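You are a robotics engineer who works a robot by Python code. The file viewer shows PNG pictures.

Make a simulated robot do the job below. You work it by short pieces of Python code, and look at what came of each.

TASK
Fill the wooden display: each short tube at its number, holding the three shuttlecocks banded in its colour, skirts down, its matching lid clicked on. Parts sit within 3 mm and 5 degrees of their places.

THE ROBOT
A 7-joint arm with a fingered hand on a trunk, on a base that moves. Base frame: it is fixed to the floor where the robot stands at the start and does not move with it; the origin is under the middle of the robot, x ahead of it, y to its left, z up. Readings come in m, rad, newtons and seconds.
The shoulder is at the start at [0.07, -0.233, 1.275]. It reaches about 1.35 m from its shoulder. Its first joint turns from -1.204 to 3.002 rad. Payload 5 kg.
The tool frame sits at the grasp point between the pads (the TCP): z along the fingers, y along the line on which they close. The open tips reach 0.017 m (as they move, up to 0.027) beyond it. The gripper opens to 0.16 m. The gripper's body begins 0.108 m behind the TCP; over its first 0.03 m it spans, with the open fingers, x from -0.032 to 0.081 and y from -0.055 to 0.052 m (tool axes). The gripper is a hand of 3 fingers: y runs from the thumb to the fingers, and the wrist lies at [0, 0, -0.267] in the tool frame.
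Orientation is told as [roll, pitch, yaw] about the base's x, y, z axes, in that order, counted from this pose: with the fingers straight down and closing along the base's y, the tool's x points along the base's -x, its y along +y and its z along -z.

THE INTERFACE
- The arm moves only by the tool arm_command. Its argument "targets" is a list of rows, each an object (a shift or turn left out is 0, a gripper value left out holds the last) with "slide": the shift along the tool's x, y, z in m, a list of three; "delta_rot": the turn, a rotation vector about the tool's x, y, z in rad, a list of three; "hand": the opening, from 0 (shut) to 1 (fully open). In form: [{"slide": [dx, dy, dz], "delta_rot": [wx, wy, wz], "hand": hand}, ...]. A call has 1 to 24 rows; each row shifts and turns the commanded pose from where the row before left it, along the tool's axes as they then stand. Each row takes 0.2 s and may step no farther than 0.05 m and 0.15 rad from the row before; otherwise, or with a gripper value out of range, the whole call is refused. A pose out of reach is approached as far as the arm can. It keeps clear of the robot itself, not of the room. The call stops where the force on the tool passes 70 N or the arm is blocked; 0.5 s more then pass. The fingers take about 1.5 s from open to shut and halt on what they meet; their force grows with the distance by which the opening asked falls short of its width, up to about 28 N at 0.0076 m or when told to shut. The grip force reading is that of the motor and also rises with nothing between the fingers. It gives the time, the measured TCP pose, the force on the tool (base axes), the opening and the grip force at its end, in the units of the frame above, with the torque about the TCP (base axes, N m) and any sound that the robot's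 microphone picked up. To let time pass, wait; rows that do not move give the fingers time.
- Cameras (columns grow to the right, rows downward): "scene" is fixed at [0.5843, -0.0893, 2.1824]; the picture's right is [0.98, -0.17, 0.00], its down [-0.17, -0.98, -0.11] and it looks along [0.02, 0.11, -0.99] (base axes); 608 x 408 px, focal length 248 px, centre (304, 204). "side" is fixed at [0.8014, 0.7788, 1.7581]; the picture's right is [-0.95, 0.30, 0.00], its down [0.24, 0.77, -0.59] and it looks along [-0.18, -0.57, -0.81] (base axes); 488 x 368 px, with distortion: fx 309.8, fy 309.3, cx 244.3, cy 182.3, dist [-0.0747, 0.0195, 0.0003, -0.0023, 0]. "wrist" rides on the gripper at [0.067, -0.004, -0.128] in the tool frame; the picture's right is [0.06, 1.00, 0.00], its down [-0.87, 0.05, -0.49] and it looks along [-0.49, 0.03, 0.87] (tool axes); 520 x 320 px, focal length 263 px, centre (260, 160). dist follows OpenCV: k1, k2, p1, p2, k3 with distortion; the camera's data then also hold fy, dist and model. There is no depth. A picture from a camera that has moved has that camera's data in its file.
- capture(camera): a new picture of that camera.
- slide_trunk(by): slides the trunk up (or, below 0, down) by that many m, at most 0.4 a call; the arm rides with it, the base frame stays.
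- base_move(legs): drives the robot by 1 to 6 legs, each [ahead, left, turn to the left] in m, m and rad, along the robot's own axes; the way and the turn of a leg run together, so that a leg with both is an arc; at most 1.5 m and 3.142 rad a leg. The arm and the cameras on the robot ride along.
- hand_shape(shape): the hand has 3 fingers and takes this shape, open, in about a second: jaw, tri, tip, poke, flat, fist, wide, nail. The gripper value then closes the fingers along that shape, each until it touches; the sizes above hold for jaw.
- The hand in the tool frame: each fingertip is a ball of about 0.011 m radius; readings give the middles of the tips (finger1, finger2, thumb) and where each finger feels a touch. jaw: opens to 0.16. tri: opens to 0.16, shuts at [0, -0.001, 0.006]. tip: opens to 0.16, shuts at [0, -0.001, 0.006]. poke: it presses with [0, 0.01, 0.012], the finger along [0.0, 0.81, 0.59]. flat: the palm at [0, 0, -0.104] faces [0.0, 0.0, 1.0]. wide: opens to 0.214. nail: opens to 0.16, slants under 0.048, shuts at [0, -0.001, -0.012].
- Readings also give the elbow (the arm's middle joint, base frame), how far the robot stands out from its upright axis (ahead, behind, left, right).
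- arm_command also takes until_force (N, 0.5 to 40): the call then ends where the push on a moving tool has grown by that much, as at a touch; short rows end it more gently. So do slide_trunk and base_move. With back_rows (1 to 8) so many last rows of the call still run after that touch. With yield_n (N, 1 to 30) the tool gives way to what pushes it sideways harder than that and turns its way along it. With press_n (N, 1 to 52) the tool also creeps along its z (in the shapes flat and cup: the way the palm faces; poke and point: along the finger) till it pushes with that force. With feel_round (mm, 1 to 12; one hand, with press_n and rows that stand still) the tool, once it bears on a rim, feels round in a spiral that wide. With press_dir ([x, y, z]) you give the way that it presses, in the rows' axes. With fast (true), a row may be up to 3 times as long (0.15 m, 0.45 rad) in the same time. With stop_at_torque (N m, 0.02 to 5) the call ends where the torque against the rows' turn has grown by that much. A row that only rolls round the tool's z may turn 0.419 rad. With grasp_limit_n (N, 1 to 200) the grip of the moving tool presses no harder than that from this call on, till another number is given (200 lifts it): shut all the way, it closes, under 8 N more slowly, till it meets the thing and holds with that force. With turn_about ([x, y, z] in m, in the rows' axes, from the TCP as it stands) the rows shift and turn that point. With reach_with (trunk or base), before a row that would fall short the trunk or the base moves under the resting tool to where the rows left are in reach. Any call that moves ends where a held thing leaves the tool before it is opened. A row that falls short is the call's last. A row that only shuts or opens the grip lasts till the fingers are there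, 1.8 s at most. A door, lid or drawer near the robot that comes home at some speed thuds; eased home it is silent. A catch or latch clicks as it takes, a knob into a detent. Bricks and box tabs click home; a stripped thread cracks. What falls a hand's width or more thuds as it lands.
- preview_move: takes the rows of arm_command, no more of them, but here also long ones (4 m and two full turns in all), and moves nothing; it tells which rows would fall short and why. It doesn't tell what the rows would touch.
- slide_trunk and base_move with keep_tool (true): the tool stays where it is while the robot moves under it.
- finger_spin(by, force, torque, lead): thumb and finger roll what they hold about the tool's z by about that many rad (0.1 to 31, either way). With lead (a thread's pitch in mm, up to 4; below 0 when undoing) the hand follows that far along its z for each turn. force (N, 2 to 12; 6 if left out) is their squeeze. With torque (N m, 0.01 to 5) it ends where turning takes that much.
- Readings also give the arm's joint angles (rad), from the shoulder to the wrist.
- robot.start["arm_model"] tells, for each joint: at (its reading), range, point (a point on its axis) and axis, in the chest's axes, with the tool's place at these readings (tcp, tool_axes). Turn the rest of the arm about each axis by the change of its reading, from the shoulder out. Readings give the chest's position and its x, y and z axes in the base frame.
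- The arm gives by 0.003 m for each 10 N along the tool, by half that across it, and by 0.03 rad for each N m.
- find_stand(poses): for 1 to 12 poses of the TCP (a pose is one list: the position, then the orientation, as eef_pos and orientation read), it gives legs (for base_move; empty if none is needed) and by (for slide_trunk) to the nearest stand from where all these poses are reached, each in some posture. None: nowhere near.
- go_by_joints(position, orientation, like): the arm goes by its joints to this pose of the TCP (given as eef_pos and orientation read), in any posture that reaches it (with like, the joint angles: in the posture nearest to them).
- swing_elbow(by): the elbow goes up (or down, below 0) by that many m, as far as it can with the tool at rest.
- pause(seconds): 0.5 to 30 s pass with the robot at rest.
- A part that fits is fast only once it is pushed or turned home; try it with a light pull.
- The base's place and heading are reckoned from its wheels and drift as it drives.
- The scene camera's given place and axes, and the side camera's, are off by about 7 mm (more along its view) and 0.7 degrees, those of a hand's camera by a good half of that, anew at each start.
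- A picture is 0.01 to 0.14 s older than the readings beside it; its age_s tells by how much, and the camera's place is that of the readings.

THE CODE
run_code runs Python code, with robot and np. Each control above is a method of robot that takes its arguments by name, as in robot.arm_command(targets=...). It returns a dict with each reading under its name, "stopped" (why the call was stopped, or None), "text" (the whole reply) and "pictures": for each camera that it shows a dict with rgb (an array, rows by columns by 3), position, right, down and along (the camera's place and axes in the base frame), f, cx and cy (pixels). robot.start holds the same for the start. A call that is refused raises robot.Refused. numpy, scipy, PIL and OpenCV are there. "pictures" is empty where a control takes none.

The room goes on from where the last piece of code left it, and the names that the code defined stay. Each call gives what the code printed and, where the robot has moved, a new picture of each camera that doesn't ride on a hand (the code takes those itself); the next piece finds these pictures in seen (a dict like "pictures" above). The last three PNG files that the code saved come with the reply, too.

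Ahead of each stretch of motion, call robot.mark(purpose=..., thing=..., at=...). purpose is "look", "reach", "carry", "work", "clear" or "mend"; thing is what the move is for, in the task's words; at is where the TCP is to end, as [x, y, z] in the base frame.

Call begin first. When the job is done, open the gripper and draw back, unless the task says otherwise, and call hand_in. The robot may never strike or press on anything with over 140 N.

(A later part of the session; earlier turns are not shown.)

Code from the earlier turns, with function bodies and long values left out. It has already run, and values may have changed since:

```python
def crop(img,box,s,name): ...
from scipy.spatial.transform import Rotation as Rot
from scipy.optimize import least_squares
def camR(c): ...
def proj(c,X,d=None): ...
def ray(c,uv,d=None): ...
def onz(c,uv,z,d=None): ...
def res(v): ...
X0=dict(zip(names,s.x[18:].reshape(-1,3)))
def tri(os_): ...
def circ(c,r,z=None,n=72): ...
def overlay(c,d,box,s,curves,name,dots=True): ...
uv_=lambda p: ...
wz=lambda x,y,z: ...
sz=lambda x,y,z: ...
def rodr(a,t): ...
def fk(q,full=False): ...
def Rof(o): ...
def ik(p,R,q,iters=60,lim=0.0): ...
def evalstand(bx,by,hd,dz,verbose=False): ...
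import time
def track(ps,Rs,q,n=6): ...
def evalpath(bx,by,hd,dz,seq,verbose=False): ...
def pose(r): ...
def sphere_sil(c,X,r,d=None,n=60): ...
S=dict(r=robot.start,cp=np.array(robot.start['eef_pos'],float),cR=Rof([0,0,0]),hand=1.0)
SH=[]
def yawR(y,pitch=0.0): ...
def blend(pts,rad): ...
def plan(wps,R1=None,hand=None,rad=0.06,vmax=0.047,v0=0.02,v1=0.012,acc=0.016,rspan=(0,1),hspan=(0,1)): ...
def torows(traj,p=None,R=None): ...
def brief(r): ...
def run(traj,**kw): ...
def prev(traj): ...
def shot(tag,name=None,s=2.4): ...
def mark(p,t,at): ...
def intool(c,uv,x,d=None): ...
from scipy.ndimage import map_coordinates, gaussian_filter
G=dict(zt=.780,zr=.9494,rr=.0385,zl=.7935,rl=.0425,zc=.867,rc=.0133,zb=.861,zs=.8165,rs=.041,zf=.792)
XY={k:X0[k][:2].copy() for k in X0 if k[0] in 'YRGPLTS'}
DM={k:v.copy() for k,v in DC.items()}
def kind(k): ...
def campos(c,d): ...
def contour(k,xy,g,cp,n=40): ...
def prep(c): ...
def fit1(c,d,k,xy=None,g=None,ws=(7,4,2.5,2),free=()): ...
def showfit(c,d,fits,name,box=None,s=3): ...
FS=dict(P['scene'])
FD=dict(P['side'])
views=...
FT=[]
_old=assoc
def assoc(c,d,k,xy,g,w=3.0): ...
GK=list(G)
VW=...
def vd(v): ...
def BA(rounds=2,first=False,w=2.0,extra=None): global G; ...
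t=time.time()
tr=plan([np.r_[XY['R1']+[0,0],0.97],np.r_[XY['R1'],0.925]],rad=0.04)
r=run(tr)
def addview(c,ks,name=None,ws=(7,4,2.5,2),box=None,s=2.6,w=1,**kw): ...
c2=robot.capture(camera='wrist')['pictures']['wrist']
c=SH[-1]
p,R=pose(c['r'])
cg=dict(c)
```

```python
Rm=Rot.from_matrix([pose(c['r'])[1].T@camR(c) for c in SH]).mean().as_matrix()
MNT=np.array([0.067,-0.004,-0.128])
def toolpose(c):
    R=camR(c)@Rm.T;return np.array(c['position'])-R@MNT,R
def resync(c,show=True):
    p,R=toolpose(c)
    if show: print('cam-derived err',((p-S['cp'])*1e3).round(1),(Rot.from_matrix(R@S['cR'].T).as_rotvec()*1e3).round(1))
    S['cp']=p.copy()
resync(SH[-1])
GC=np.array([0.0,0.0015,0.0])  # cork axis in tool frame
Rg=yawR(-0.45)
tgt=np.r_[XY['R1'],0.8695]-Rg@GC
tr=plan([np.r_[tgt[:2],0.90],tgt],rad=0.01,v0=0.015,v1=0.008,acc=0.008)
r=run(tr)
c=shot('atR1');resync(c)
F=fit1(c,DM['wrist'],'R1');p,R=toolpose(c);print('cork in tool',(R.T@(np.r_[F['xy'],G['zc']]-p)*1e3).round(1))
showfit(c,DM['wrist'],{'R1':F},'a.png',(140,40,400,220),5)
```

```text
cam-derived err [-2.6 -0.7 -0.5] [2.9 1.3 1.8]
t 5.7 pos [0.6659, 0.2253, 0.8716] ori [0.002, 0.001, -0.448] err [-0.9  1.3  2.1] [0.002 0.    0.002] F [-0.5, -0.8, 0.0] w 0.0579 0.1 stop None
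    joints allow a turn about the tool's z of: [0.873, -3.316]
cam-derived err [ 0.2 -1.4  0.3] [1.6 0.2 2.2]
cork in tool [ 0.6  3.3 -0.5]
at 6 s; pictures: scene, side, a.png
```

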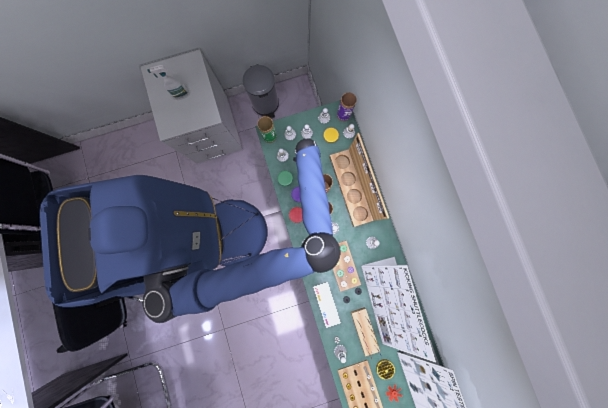

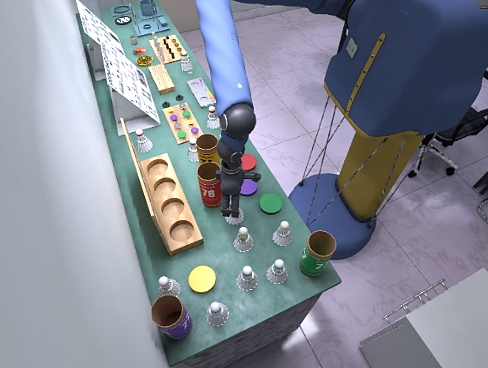

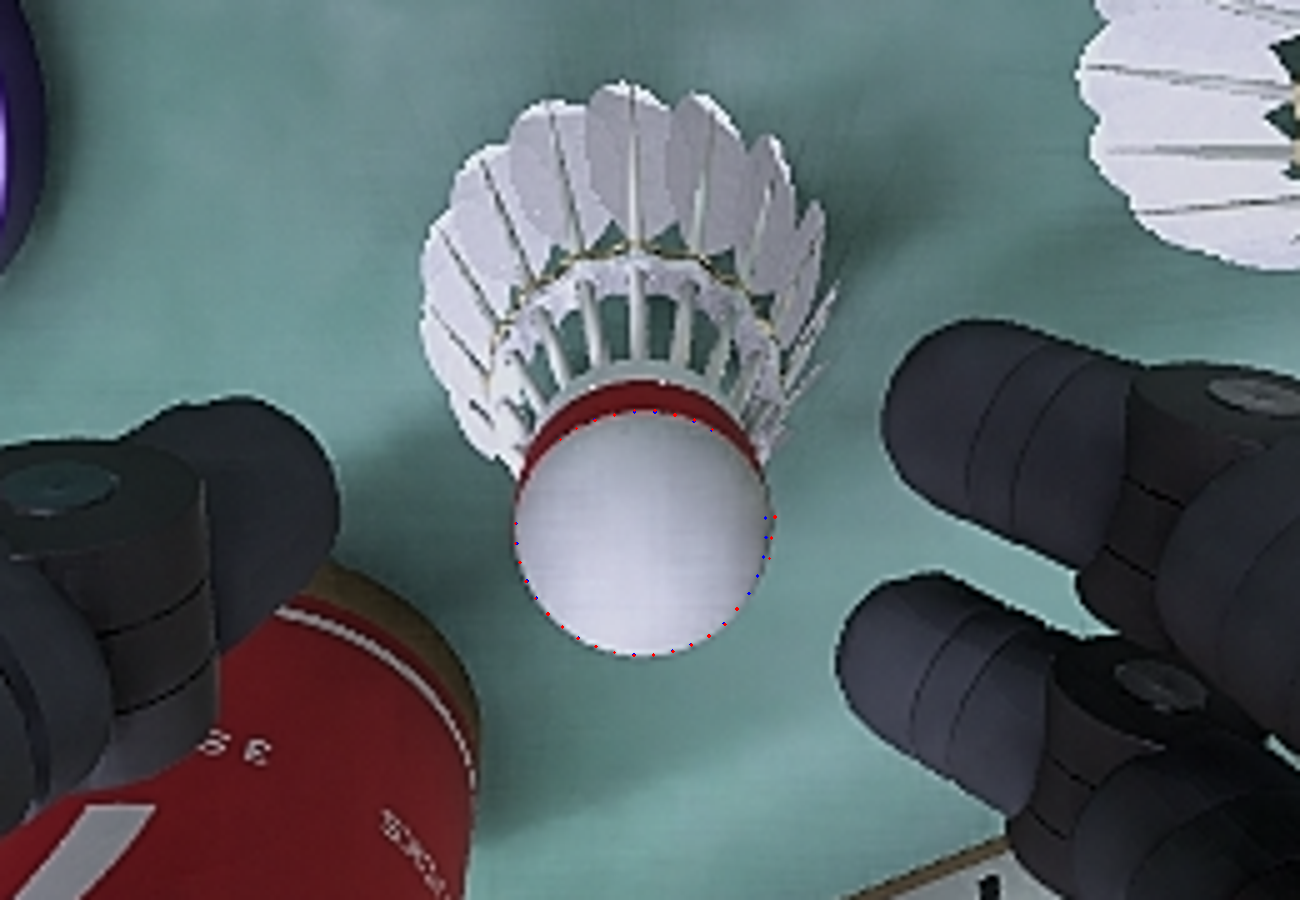

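```python
VW.append(dict(c=SH[-1],cn='wrist',ks=['R1'],w=1,d=np.zeros(6),F={'R1':F},Fd=DM['wrist'].copy()))
def grip(h,**kw):
    r=robot.arm_command(targets=[{'hand':float(h)}],**kw);S['r']=r;S['hand']=h;brief(r);print('   tips',r['fingertips']);return r
r=grip(0.0,grasp_limit_n=8)
c=shot('gripR1');resync(c)
F=fit1(c,DM['wrist'],'R1');p,R=toolpose(c)
if F: print('cork in tool',(R.T@(np.r_[F['xy'],G['zc']]-p)*1e3).round(1))
showfit(c,DM['wrist'],{'R1':F},'a.png',(140,40,400,220),5)
```

```text
t 7.8 pos [0.6659, 0.2251, 0.8719] ori [0.002, 0.001, -0.448] err [-1.1  2.5  2.1] [0.002 0.    0.002] F [0.3, -0.1, -0.2] w 0.0192 8.5 stop None
    mean force: [-0.01, 0.03, 0.04] | touch: [[0.0102, 0.0127, 0.006], [-0.0104, 0.0131, 0.0063], [0.0005, -0.0115, 0.0061]] | joints allow a turn about the tool's z of: [0.873, -3.316]
   tips [[0.0151, 0.0203, 0.0062], [-0.0147, 0.0202, 0.0053], [0.0002, -0.0215, 0.0046]]
cam-derived err [-0.  -0.1  0.3] [ 1.7 -0.5  2. ]
cork in tool [ 0.5  2.  -0.1]
at 8 s; pictures: scene, side, a.png
```

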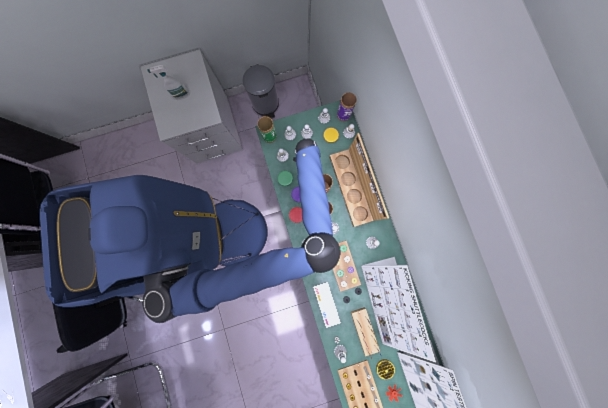

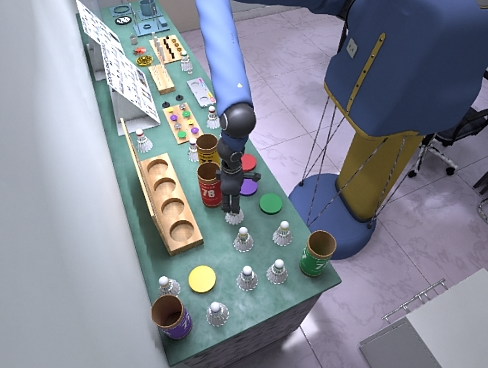

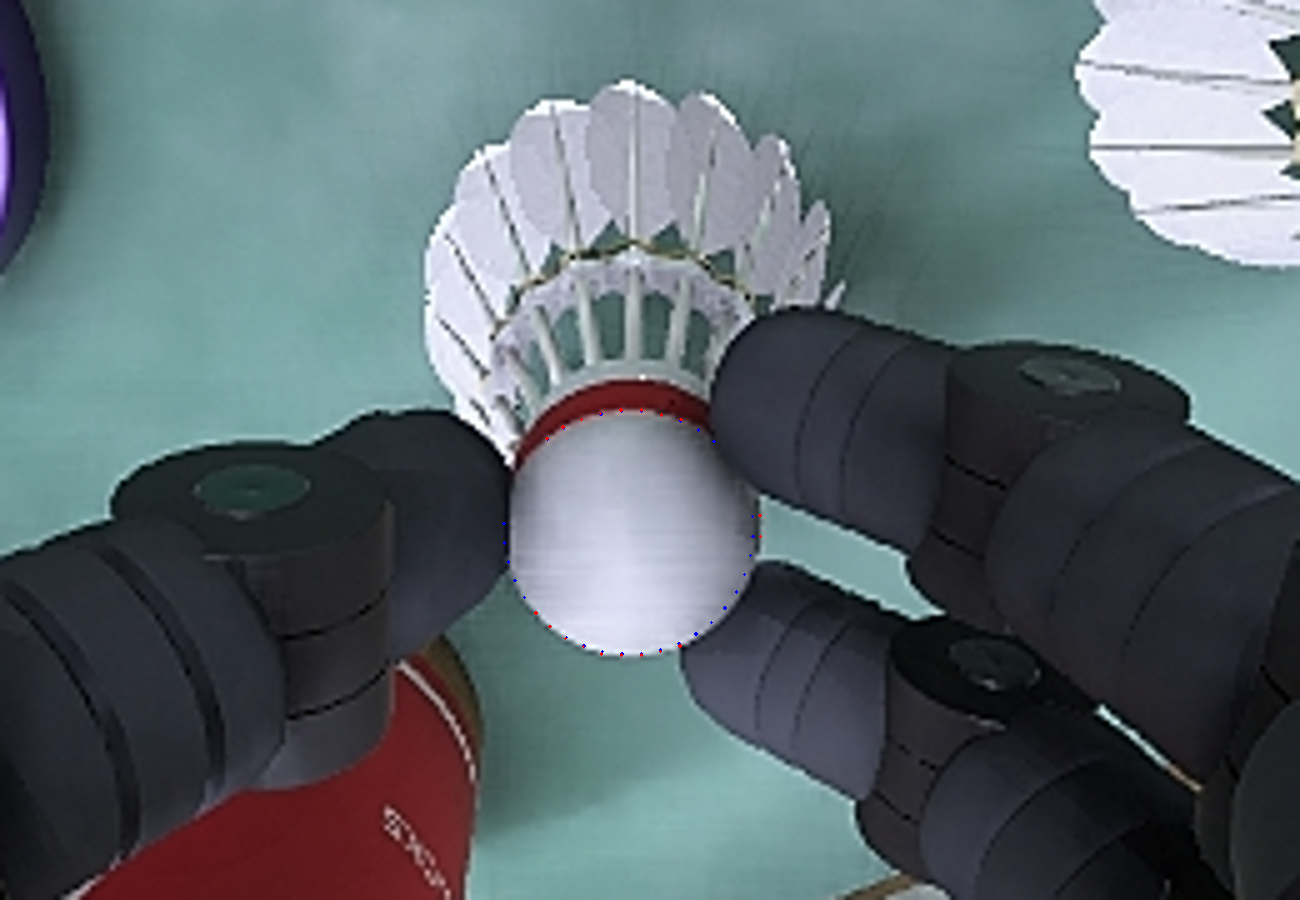

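```python
GC=np.array([0.0005,0.002,0.0])
R1_=yawR(0.13)
hov=np.r_[XY['Tr'],1.056]-R1_@GC
mark('carry','red-banded shuttlecock',[*hov[:2],0.974])
tr=plan([np.r_[S['cp'][:2],1.075],np.r_[hov[:2],1.075],hov],R1_,rad=[0.05,0.02],rspan=(0.15,0.95))
r=run(tr)
c=shot('hovTr');resync(c)
F=addview(c,['Tr','Ty','Lp','Lr','S1','S2','S3','S4','Y2','Lg'],'a.png')
```

```text
t 10.1 pos [0.7243, 0.1317, 1.0573] ori [-0.001, 0.001, 0.128] err [0.3 3.1 1.3] [-0.001  0.001 -0.002] F [0.2, 0.2, 0.3] w 0.0195 8.2 stop None
    touch: [[0.0106, 0.0129, 0.0064], [-0.0107, 0.0125, 0.0064], [-0.0004, -0.0112, 0.0051]] | joints allow a turn about the tool's z of: [1.571, -4.712]
cam-derived err [1.  1.7 0.6] [ 0.7 -1.8  0.7]
hovTr {'Tr': ((1.1, 0.2), 24, 0.29), 'Ty': ((0.8, 1.3), 26, 0.19), 'S2': ((1.4, 0.1), 23, 0.12), 'S4': ((1.9, -0.1), 7, 0.09), 'Y2': ((0.9, -0.2), 36, 0.08)}
at 10 s; pictures: scene, side, a.png
```

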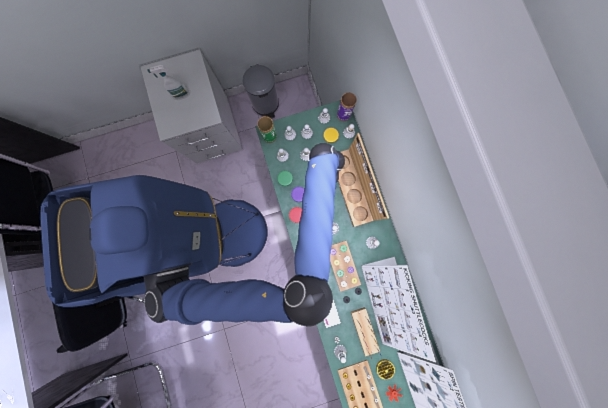

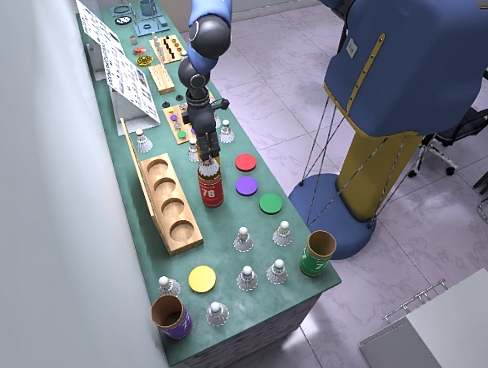

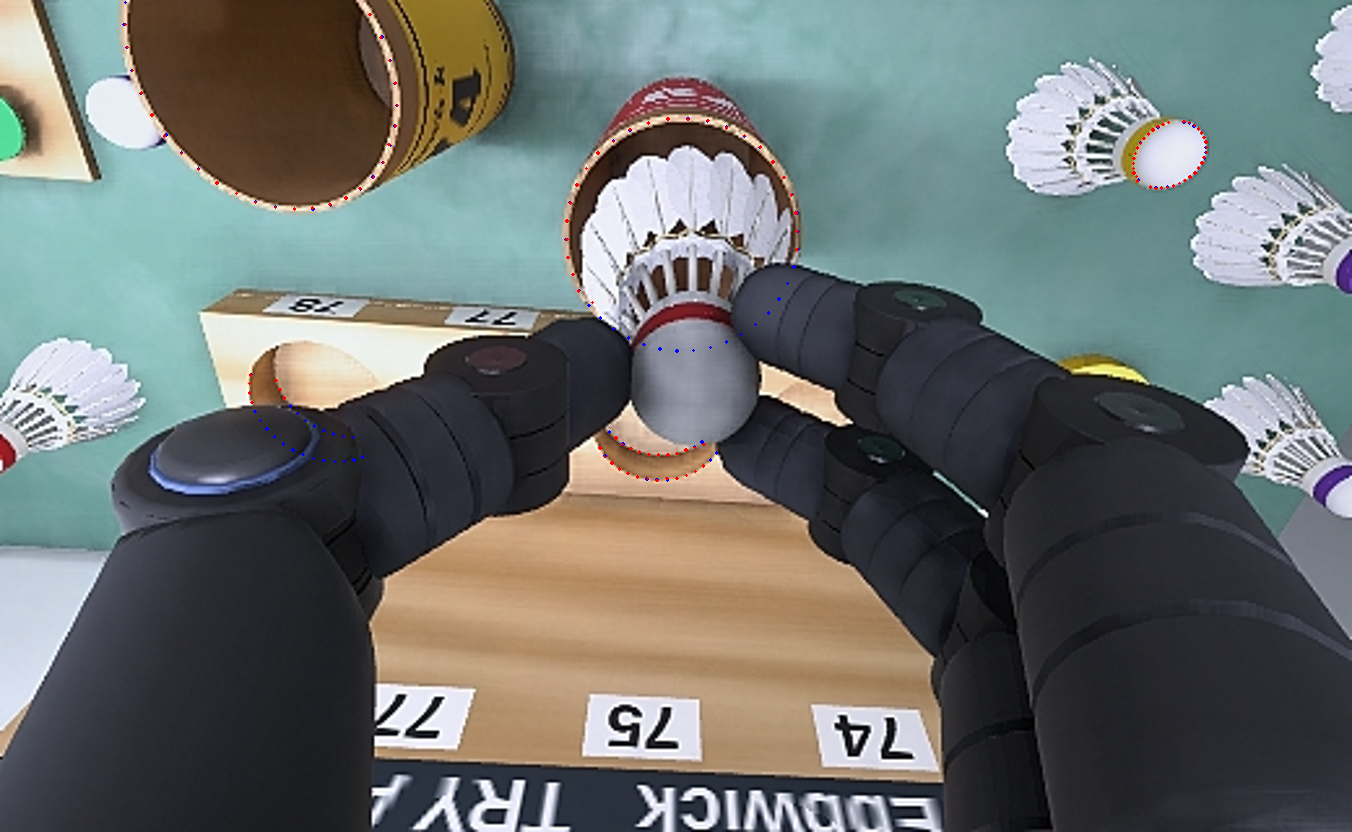

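```python
BA(2)
print('Tr',XY['Tr'],'Ty',XY['Ty'])
def tcirc(c,ctr,r,n=72):
    p,R=toolpose(c);return p+circ(np.array(ctr),r,n=n)@R.T
c=SH[-1];d=DM['wrist']
overlay(c,d,(200,25,330,185),8,[(tcirc(c,[GC[0],GC[1],0.083],0.034),'red'),(circ(np.r_[XY['Tr'],G['zr']],0.038),'cyan')],'a.png')
c=SH[3]
overlay(c,d,(200,25,330,185),8,[(circ(np.r_[XY['R1'],G['zt']],0.034),'red')],'b.png')
```

```text
med res [0.23, 0.19, 0.14, 0.11, 0.15, 0.12, 0.17]
wrist [-0.4  2.5  1.7 -4.9  2.  -7.5] +- [1.1 1.5 2.2 1.5 1.4 1.9]
{'zt': 0.7869, 'zr': 0.9562, 'rr': 0.039, 'zl': 0.7991, 'rl': 0.0433, 'zc': 0.8703, 'rc': 0.0135, 'zb': 0.8699, 'zs': 0.8233, 'rs': 0.0411, 'zf': 0.7939} sd zt 0.0026
Tr [0.72374001 0.13159507] Ty [ 0.69951698 -0.00148281]
at 10 s; pictures: a.png, b.png
```

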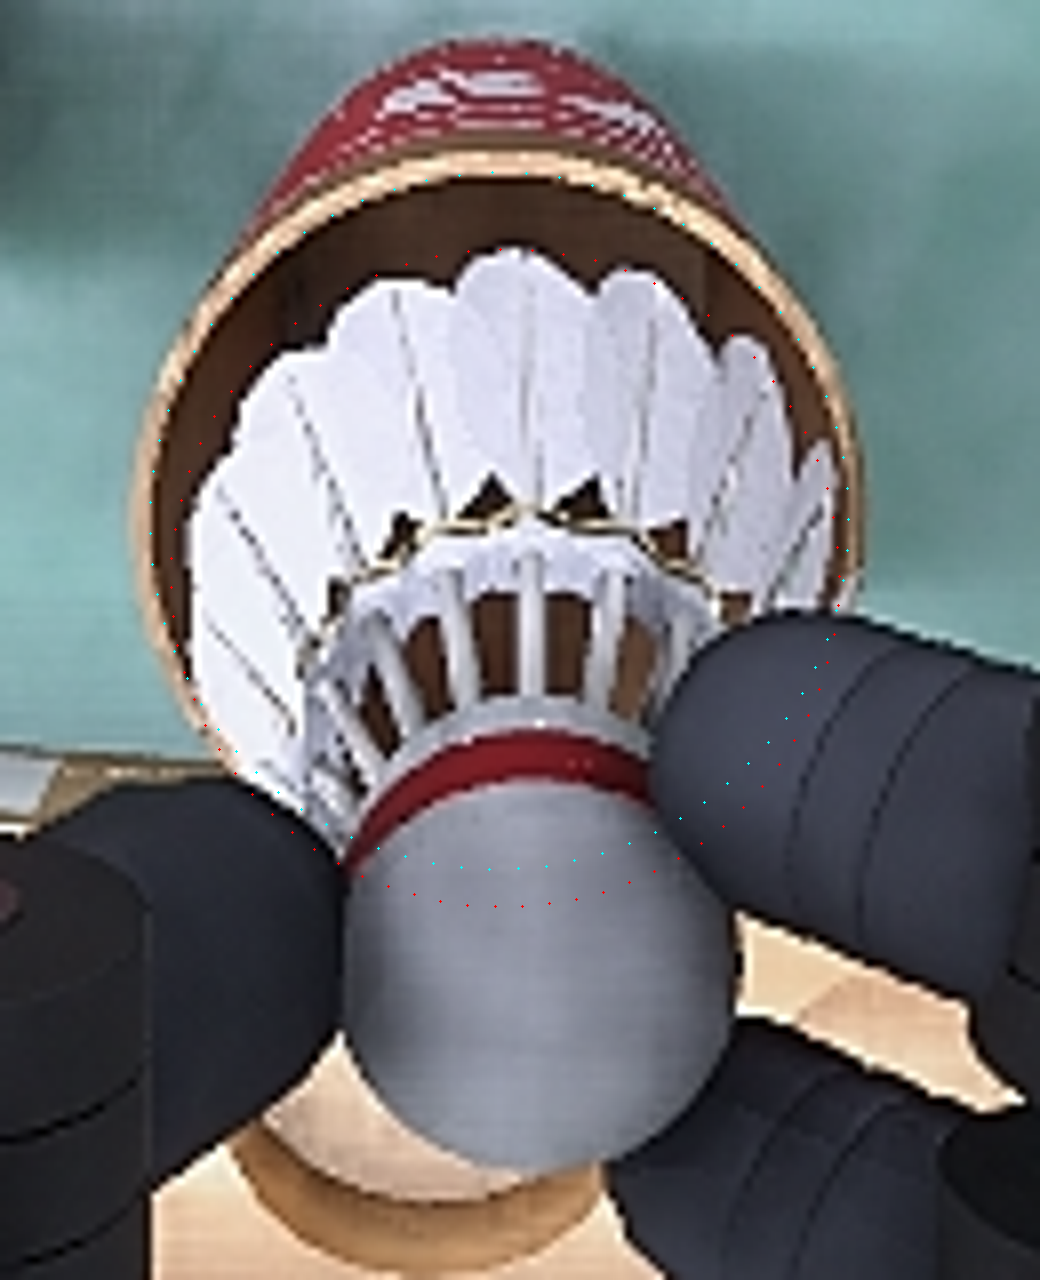

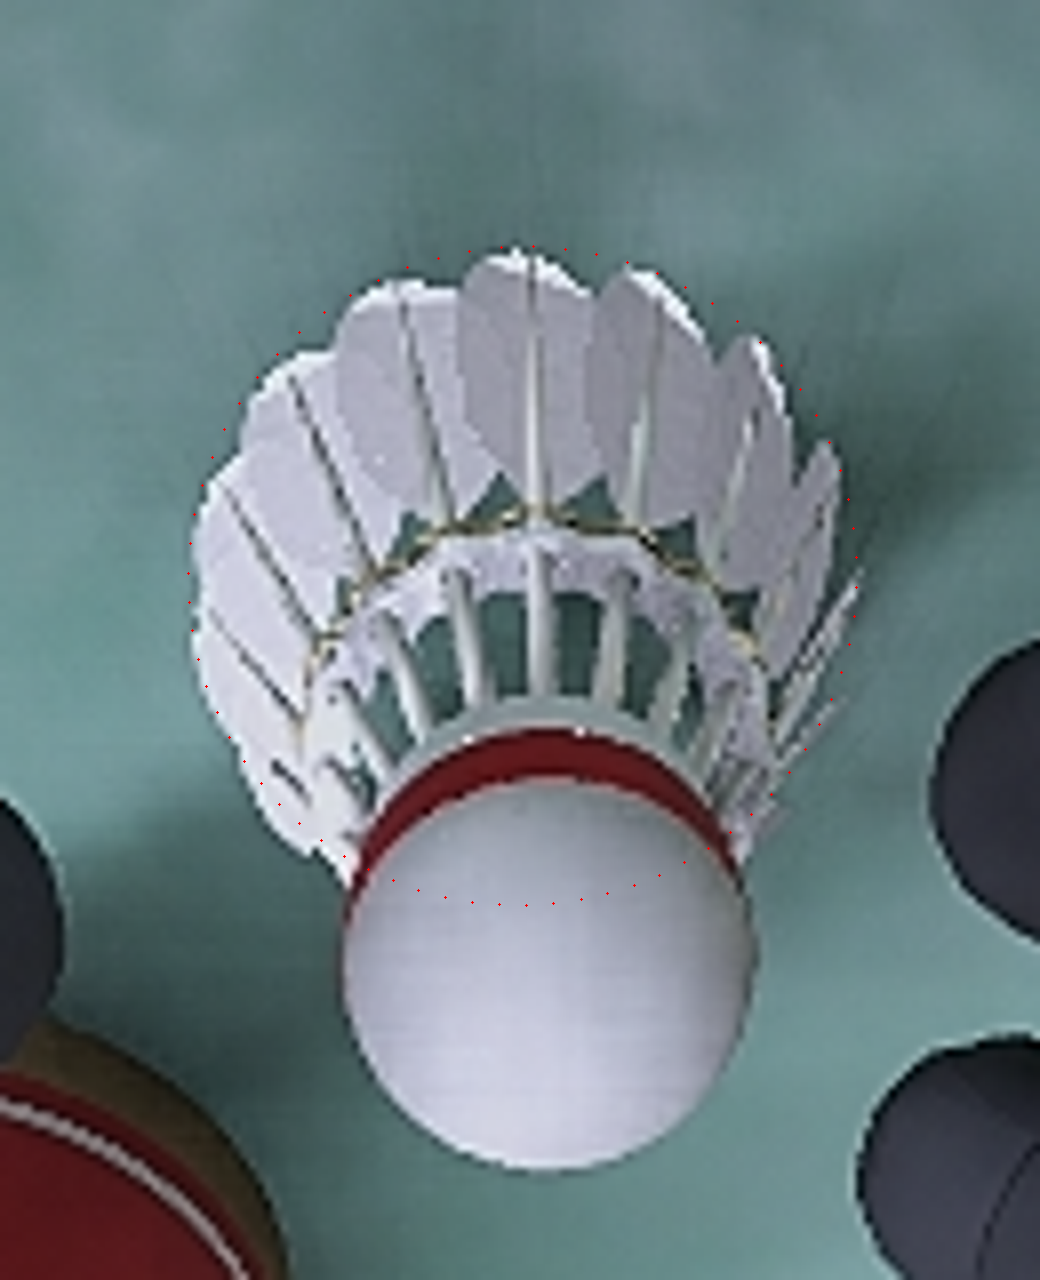

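```python
ZREL=0.972
tgt=np.r_[XY['Tr'],ZREL]-R1_@np.array([0.0005,0.0027,0])
tr=plan([np.r_[tgt[:2],1.043],tgt],rad=0.005,v0=0.012,v1=0.01,acc=0.01)
r=run(tr)
c=shot('inTr','a.png');resync(c)
p,R=toolpose(c);F=fit1(c,DM['wrist'],'Tr');print('rim in tool',(R.T@(np.r_[F['xy'],G['zr']]-p)*1e3).round(1),F['n'])
```

```text
t 11.5 pos [0.7248, 0.1291, 0.9707] ori [-0.001, 0.003, 0.128] err [ 0.2  0.1 -1.3] [-0.001  0.003 -0.002] F [-0.7, -0.4, 0.1] w 0.0195 8.3 stop None
    touch: [[0.0111, 0.0133, 0.0051], [-0.009, 0.0136, 0.0063], [0.0006, -0.0109, 0.0045]] | joints allow a turn about the tool's z of: [1.571, -4.712]
cam-derived err [ 0.1 -1.  -1.5] [ 1.4  0.8 -1.8]
rim in tool [ 0.8  4.3 14.3] 13
at 11 s; pictures: scene, side, a.png
```

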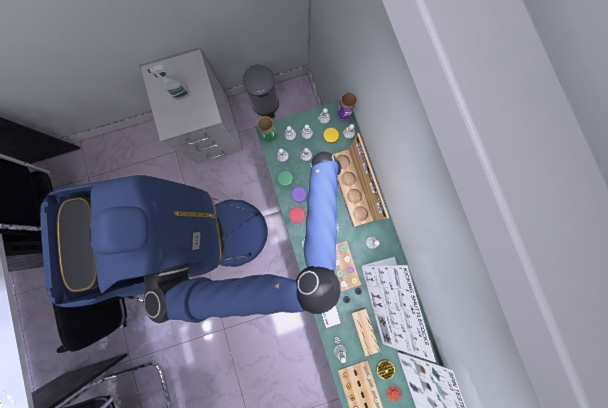

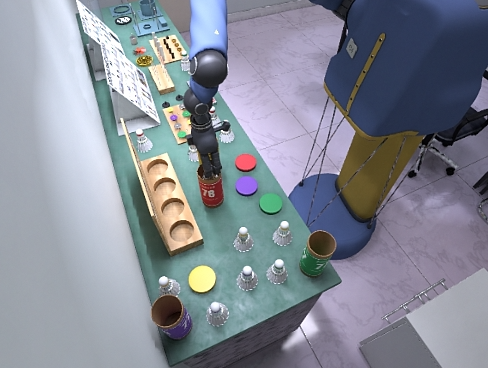

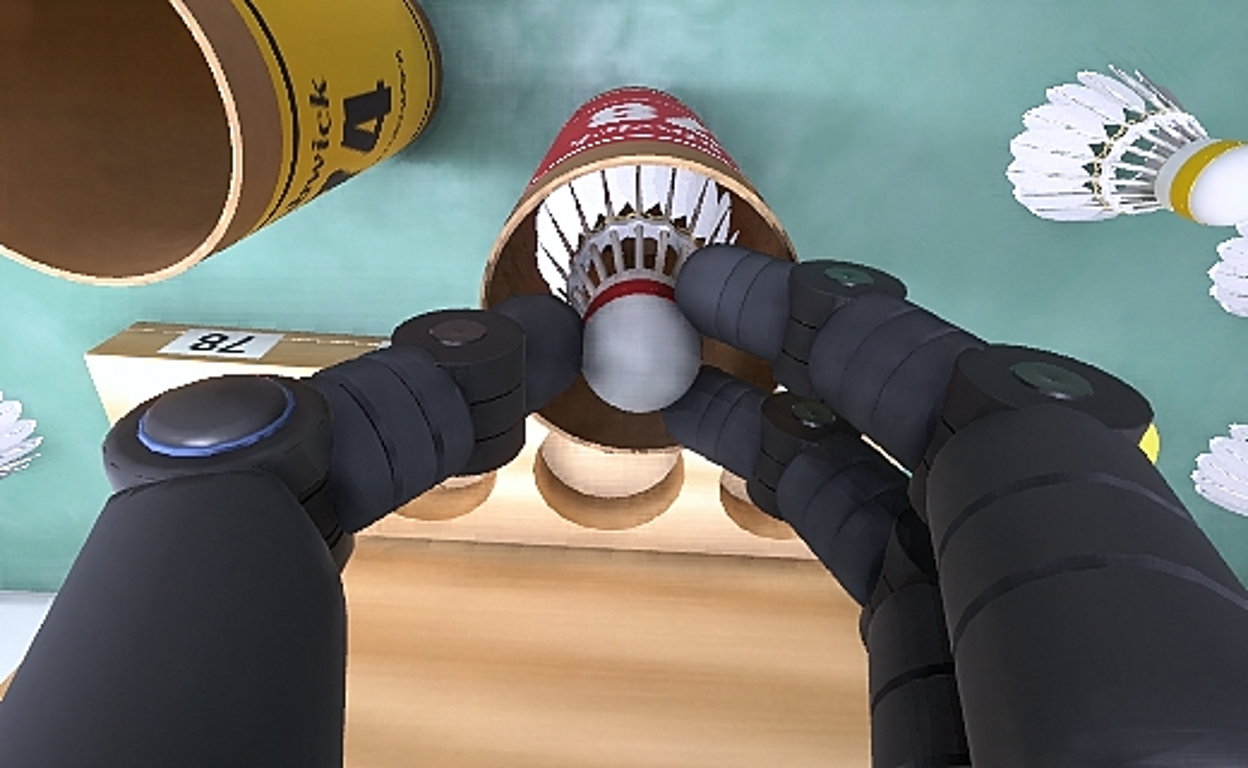

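```python
mark('clear','red-banded shuttlecock',S['cp'])
r=grip(0.172)
c=shot('relR1');resync(c)
crop(c['rgb'],(180,25,360,205),6,'a.png')
```

```text
t 12.5 pos [0.7247, 0.1291, 0.971] ori [-0.001, 0.003, 0.128] err [0.1 1.1 0.5] [-0.001  0.003 -0.002] F [-0.3, 0.0, 0.5] w 0.026 0.1 stop None
    mean force: [0.27, 0.16, -0.02] | joints allow a turn about the tool's z of: [1.571, -4.712] | heard: thud
   tips [[0.015, 0.0241, 0.0057], [-0.0153, 0.0243, 0.0072], [0.0, -0.0257, 0.005]]
cam-derived err [-0.1  0.1  0.3] [ 2.2  0.1 -1.7]
at 13 s; pictures: scene, side, a.png
```

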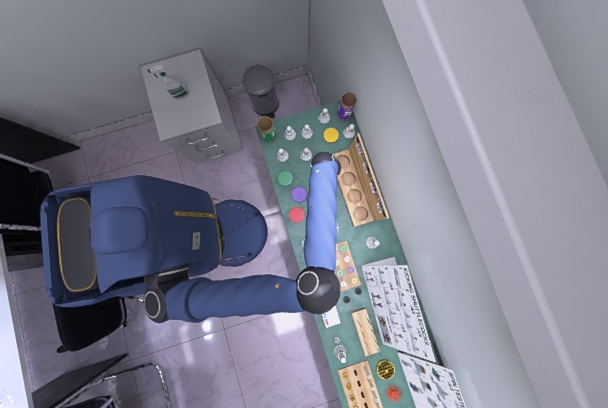

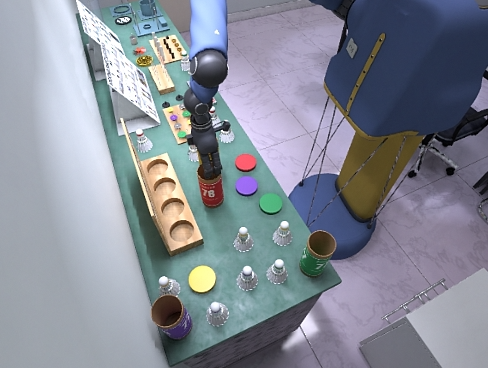

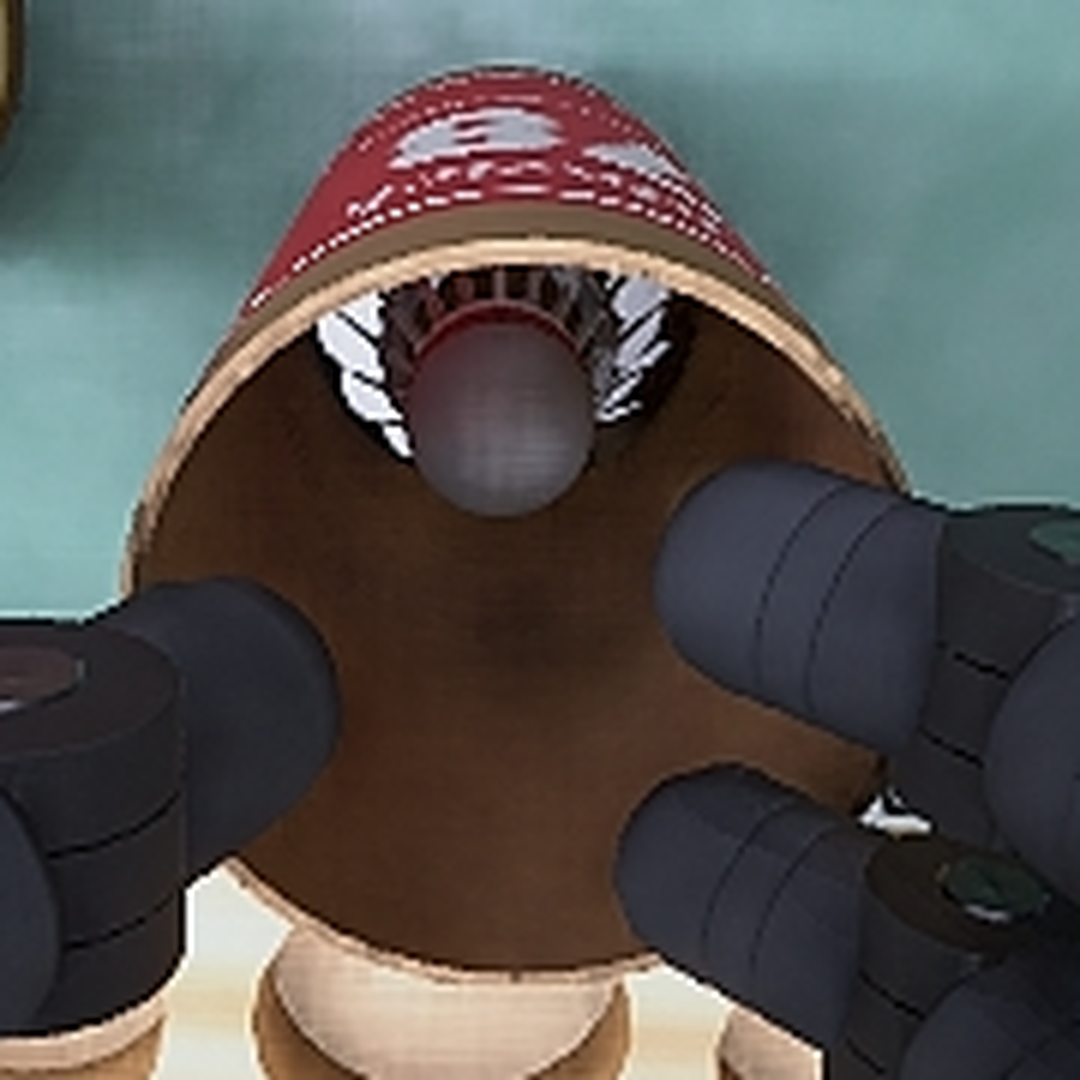

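```python
COL={'R':'red','G':'green','P':'purple','Y':'yellow'}
ZG=0.8695;ZPRE=0.925;HO=0.33
def go_pre(k,Rg,ztr=1.01,via=(),name='a.png',others=(),zpre=ZPRE):
    tgt=np.r_[XY[k],ZG]-Rg@GC
    mark('reach',COL[k[0]]+'-banded shuttlecock',tgt)
    w=[np.r_[S['cp'][:2],ztr]]+[np.array(v,float) for v in via]+[np.r_[tgt[:2],ztr],np.r_[tgt[:2],zpre]]
    tr=plan(w,Rg,hand=HO,rad=[0.035]+[0.1]*len(via)+[0.07],rspan=(0.08,0.85),hspan=(0.12,0.6))
    t=robot.preview_move(targets=torows(tr[:24]))['text']
    if 'every row is in reach' not in t: print(t);return None
    r=run(tr);c=shot('pre'+k);resync(c)
    F=addview(c,[k]+list(others),name,ws=(9,5,2.5,2));return F
F=go_pre('R3',yawR(0.13),others=['G2'])
```

```text
t 15.7 pos [0.6221, -0.2702, 0.9248] ori [-0.001, 0.003, 0.128] err [-1.5  2.3 -0.2] [-0.001  0.003 -0.002] F [0.0, -0.9, 0.5] w 0.0511 0.1 stop None
    joints allow a turn about the tool's z of: [1.745, -4.189]
cam-derived err [0.1 2.9 0.5] [ 1.7 -2.3 -2.8]
preR3 {'R3': ((0.3, 2.2), 13, 0.2), 'G2': ((1.0, 1.3), 35, 0.18)}
at 16 s; pictures: scene, side, a.png
```

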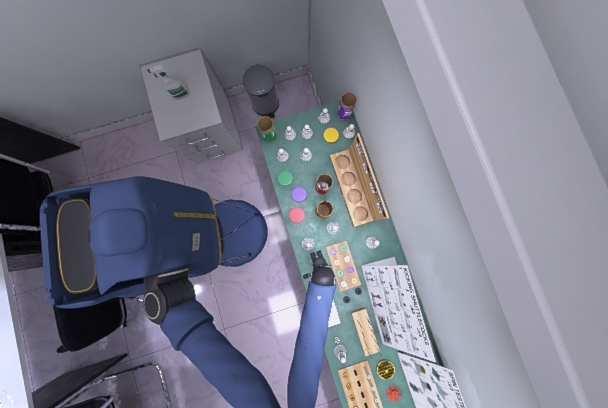

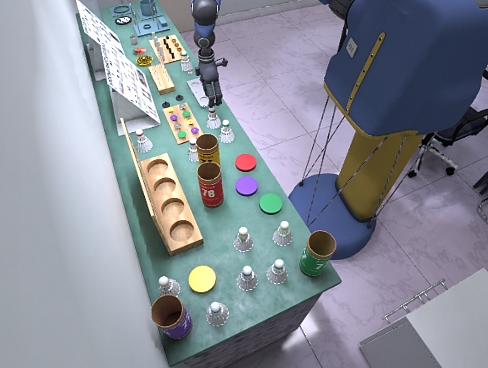

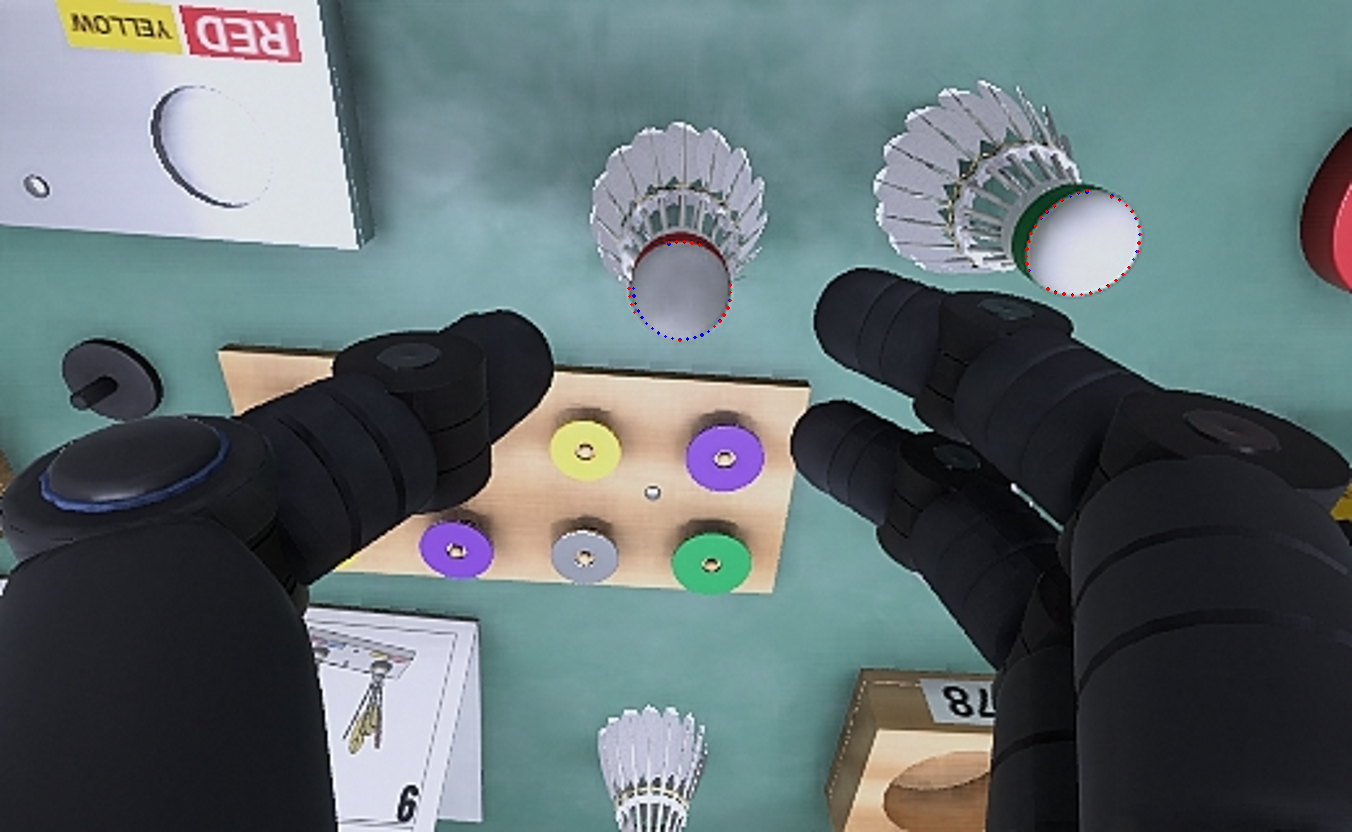

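```python
print(S['r']['elbow'],S['r']['joint angles'])
def grasp(k,xy,name='a.png',lim=8):
    XY[k]=xy.copy();Rg=S['cR'];tgt=np.r_[xy,ZG]-Rg@GC
    tr=plan([np.r_[tgt[:2],0.90],tgt],rad=0.01,v0=0.016,v1=0.004,acc=0.011)
    tr.append((tr[-1][0],Rg,0.0))
    r=run(tr,grasp_limit_n=lim);c=shot('grip'+k);resync(c);p,R=toolpose(c)
    S['skirt']=R.T@(np.r_[xy,G['zt']]-p);print('skirt in tool',(S['skirt']*1e3).round(1))
    for v in VW: 
        if v['c'] is c: v['ks']=[a for a in v['ks'] if a!=k]
    overlay(c,DM['wrist'],(160,30,380,200),4,[(tcirc(c,S['skirt'],0.0335),'red')],name)
    return r
r=grasp('R3',F['R3']['xy'])
```

```text
[0.4425, -0.621, 1.4467] [2.056, 0.812, -2.196, 2.176, -1.178, 0.122, 1.155]
t 18.6 pos [0.6217, -0.2705, 0.8676] ori [0.001, 0.003, 0.128] err [-2.2 -0.3 -1.9] [ 0.001  0.003 -0.002] F [0.2, 0.0, 0.4] w 0.0187 4.8 stop None
    touch: [[0.0082, 0.0096, 0.0071], [-0.0101, 0.0121, 0.0076], [-0.0007, -0.014, 0.0053]] | joints allow a turn about the tool's z of: [1.92, -4.189]
cam-derived err [-1.1 -2.3 -2.6] [ 2.1 -0.4 -1.3]
skirt in tool [-0.8  4.  79.9]
at 19 s; pictures: scene, side, a.png
```

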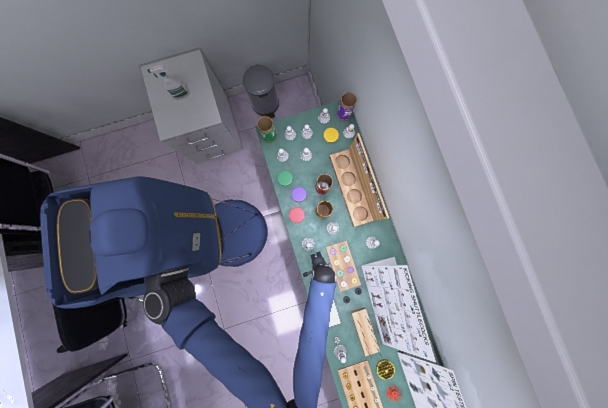

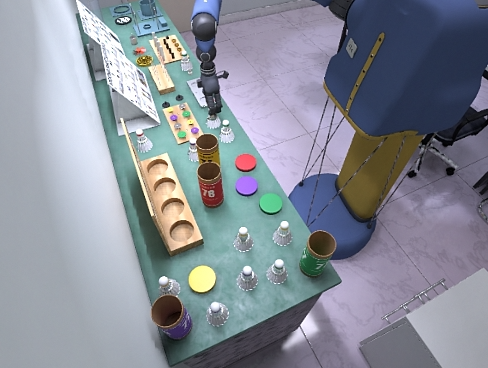

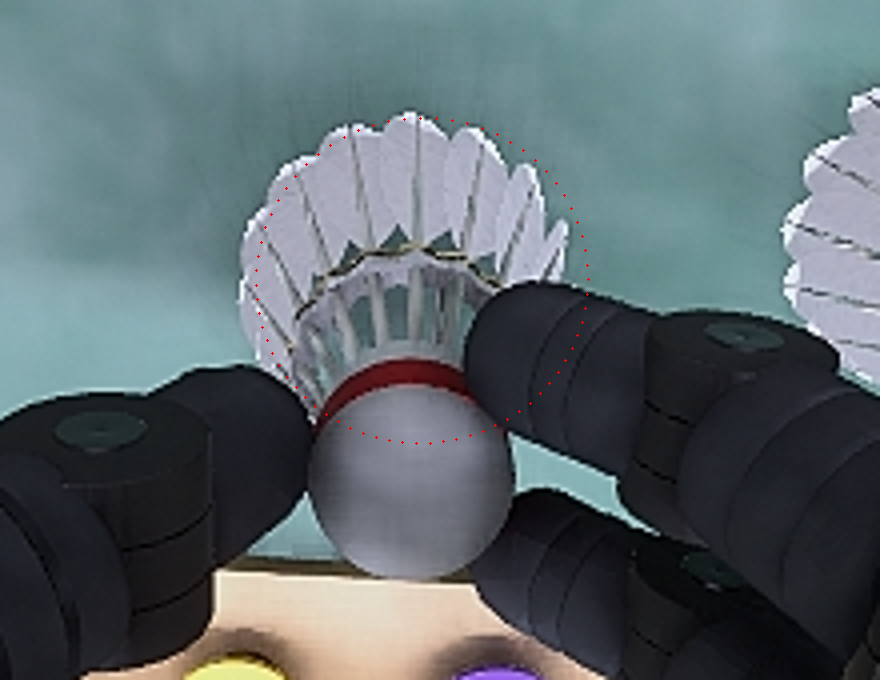

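```python
def resync(c,gain=0.35,show=True):
    p,R=toolpose(c);e=p-S['cp']
    if show: print('cam-derived err',(e*1e3).round(1),(Rot.from_matrix(R@S['cR'].T).as_rotvec()*1e3).round(1))
    S['cp']=S['cp']+gain*e
S['cp']=S['cp']+np.array([0.0004,-0.0001,0.0015])
def skirtfit(c,z,ctr=(0.0005,0.002)):
    prep(c);p,R=toolpose(c);d=DM['wrist'];im=c['sm']
    wh=(im[...,0]-im[...,1]*0.9)*4+np.minimum(im.min(2),140)*0.2   # white/grey vs green table
    ang=np.radians(np.arange(-62,80,2.0))*-1;rr=np.arange(0.022,0.044,0.0002);out=[]
    for a in ang:
        X=np.stack([ctr[0]+rr*np.cos(a),ctr[1]+rr*np.sin(a),np.full(len(rr),z)],1);u=proj(c,p+X@R.T,d)
        pr=map_coordinates(wh,[u[:,1]-.5,u[:,0]-.5],order=1);gr=pr[:-6]-pr[6:];j=gr.argmax()
        out.append((a,rr[j+3]))
    a,r=np.array(out).T
    f=least_squares(lambda v:(r-(v[0]*np.cos(a)+v[1]*np.sin(a)+0.0322)),[0,0],loss='soft_l1',f_scale=0.001)
    return np.array(ctr)+f.x
c=SH[3];p,R=toolpose(c);tru=R.T@(np.r_[XY['R1'],G['zt']]-p);SKB=tru[:2]-skirtfit(c,tru[2]);print('ref',tru,SKB)
print('gripR1',skirtfit(SH[4],tru[2])+SKB)
sk=skirtfit(SH[-1],S['skirt'][2])+SKB;print('now',sk);S['skirt'][:2]=sk
def carry(k,T,Rg,ztr=1.08,via=(),name='a.png',others=(),zh=1.056):
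    off=np.r_[(S['skirt'][:2]*0.7+GC[:2]*0.3),0]
    hov=np.r_[XY[T],zh]-Rg@off
    mark('carry',COL[k[0]]+'-banded shuttlecock',[*hov[:2],ZREL])
    w=[np.r_[S['cp'][:2],ztr]]+[np.array(v,float) for v in via]+[np.r_[hov[:2],ztr],hov]
    tr=plan(w,Rg,rad=[0.06]+[0.1]*len(via)+[0.05],rspan=(0.2,0.92))
    t=robot.preview_move(targets=torows(tr[:24]))['text']
    if 'every row is in reach' not in t: print(t);return None
    r=run(tr);c=shot('hov'+T);resync(c)
    F=addview(c,[T]+list(others),name);p,R=toolpose(c)
    print('rim in tool',(R.T@(np.r_[F[T]['xy'],G['zr']]-p)*1e3).round(1),'skirt',(S['skirt']*1e3).round(1));return F
F=carry('R3','Tr',yawR(0.13),others=['Ty','Y2','S2'])
```

```text
ref [0.00084876 0.00375572 0.08293037] [-0.00043308  0.00035209]
gripR1 [0.0012105  0.00437738]
now [-0.00033645  0.00035925]
t 22.3 pos [0.7242, 0.1308, 1.0578] ori [-0.001, 0.003, 0.13] err [0.4 0.1 1.8] [-0.001  0.003  0.   ] F [-0.3, 0.3, 0.0] w 0.0183 8.3 stop None
    touch: [[0.0092, 0.0114, 0.0062], [-0.0107, 0.0117, 0.0059], [-0.0006, -0.0128, 0.0052]] | joints allow a turn about the tool's z of: [1.571, -4.712]
cam-derived err [-0.1 -1.   0.7] [-0.9 -0.  -0.5]
hovTr {'Tr': ((-0.6, 0.6), 18, 0.43), 'Ty': ((-0.8, 0.8), 25, 0.11), 'Y2': ((0.0, -0.2), 36, 0.1), 'S2': ((-0.6, 0.1), 20, 0.12)}
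rim in tool [  0.2   2.7 100.5] skirt [-0.3  0.4 79.9]
at 22 s; pictures: scene, side, a.png
```

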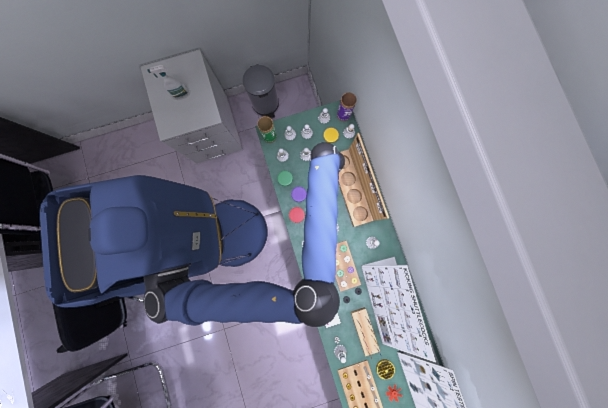

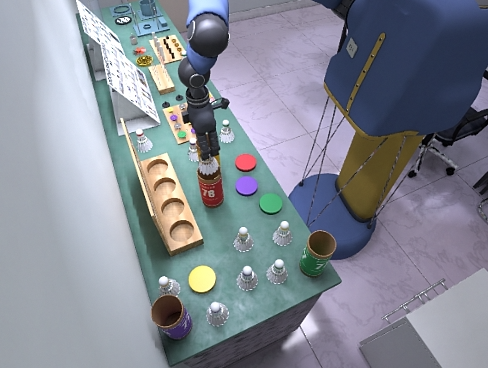

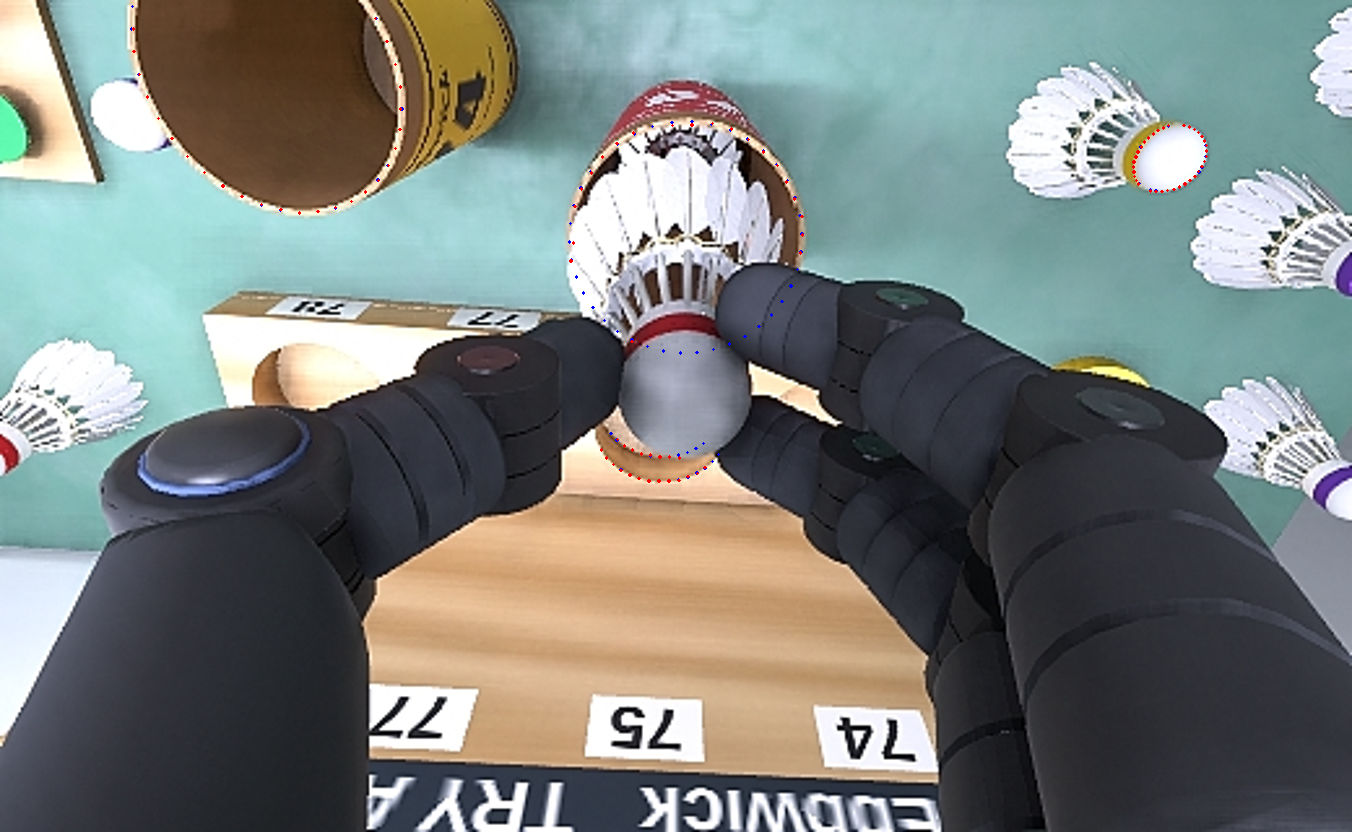

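```python
def insert(k,T,xy,sk,name='a.png',zrel=None):
    Rg=S['cR'];c=SH[-1]
    t1=np.r_[xy,1.046]-Rg@np.r_[sk[:2],0];t2=np.r_[xy,zrel or ZREL]-Rg@np.r_[0.5*sk[:2]+0.5*GC[:2],0]
    tr=plan([t1,t2],rad=0.004,v0=0.008,v1=0.004,acc=0.011)
    r=run(tr,) 
    if r['stopped']: return r
    c=shot('in'+T);resync(c)
    if np.abs(r['force']).max()>2.5: print('force!');return r
    mark('clear',COL[k[0]]+'-banded shuttlecock',S['cp'])
    r=grip(0.172);c=shot('rel'+k)
    p,R=toolpose(c);F=fit1(c,DM['wrist'],T)
    if F: print('tube shift',((F['xy']-xy)*1e3).round(1))
    crop((255*(c['rgb']/255.)**0.75).astype(np.uint8),(180,25,360,205),5,name);return r
XY['Tr']=F['Tr']['xy'].copy()
r=insert('R3','Tr',XY['Tr'],np.array([-0.0003,-0.0003]))
```

```text
t 23.7 pos [0.7228, 0.1319, 0.9734] ori [-0.001, 0.003, 0.128] err [-0.5  0.5  1.4] [-0.001  0.003 -0.002] F [0.4, 0.4, -1.5] w 0.0183 8.0 stop None
    touch: [[0.0093, 0.0117, 0.0062], [-0.0105, 0.0129, 0.0063], [-0.0004, -0.0125, 0.0053]] | joints allow a turn about the tool's z of: [1.571, -4.712]
cam-derived err [-0.9 -0.6  0.8] [ 1.4 -0.4 -0.5]
t 25.0 pos [0.7229, 0.132, 0.9735] ori [-0.001, 0.003, 0.128] err [-0.1  0.8  1.2] [-0.001  0.003 -0.002] F [0.3, 0.0, -1.2] w 0.0256 0.1 stop None
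    mean force: [0.22, 0.25, -0.07] | joints allow a turn about the tool's z of: [1.571, -4.712]
   tips [[0.0148, 0.0243, 0.0062], [-0.0145, 0.024, 0.0073], [0.0001, -0.0246, 0.0049]]
tube shift [-0.7 -0. ]
at 25 s; pictures: scene, side, a.png
```

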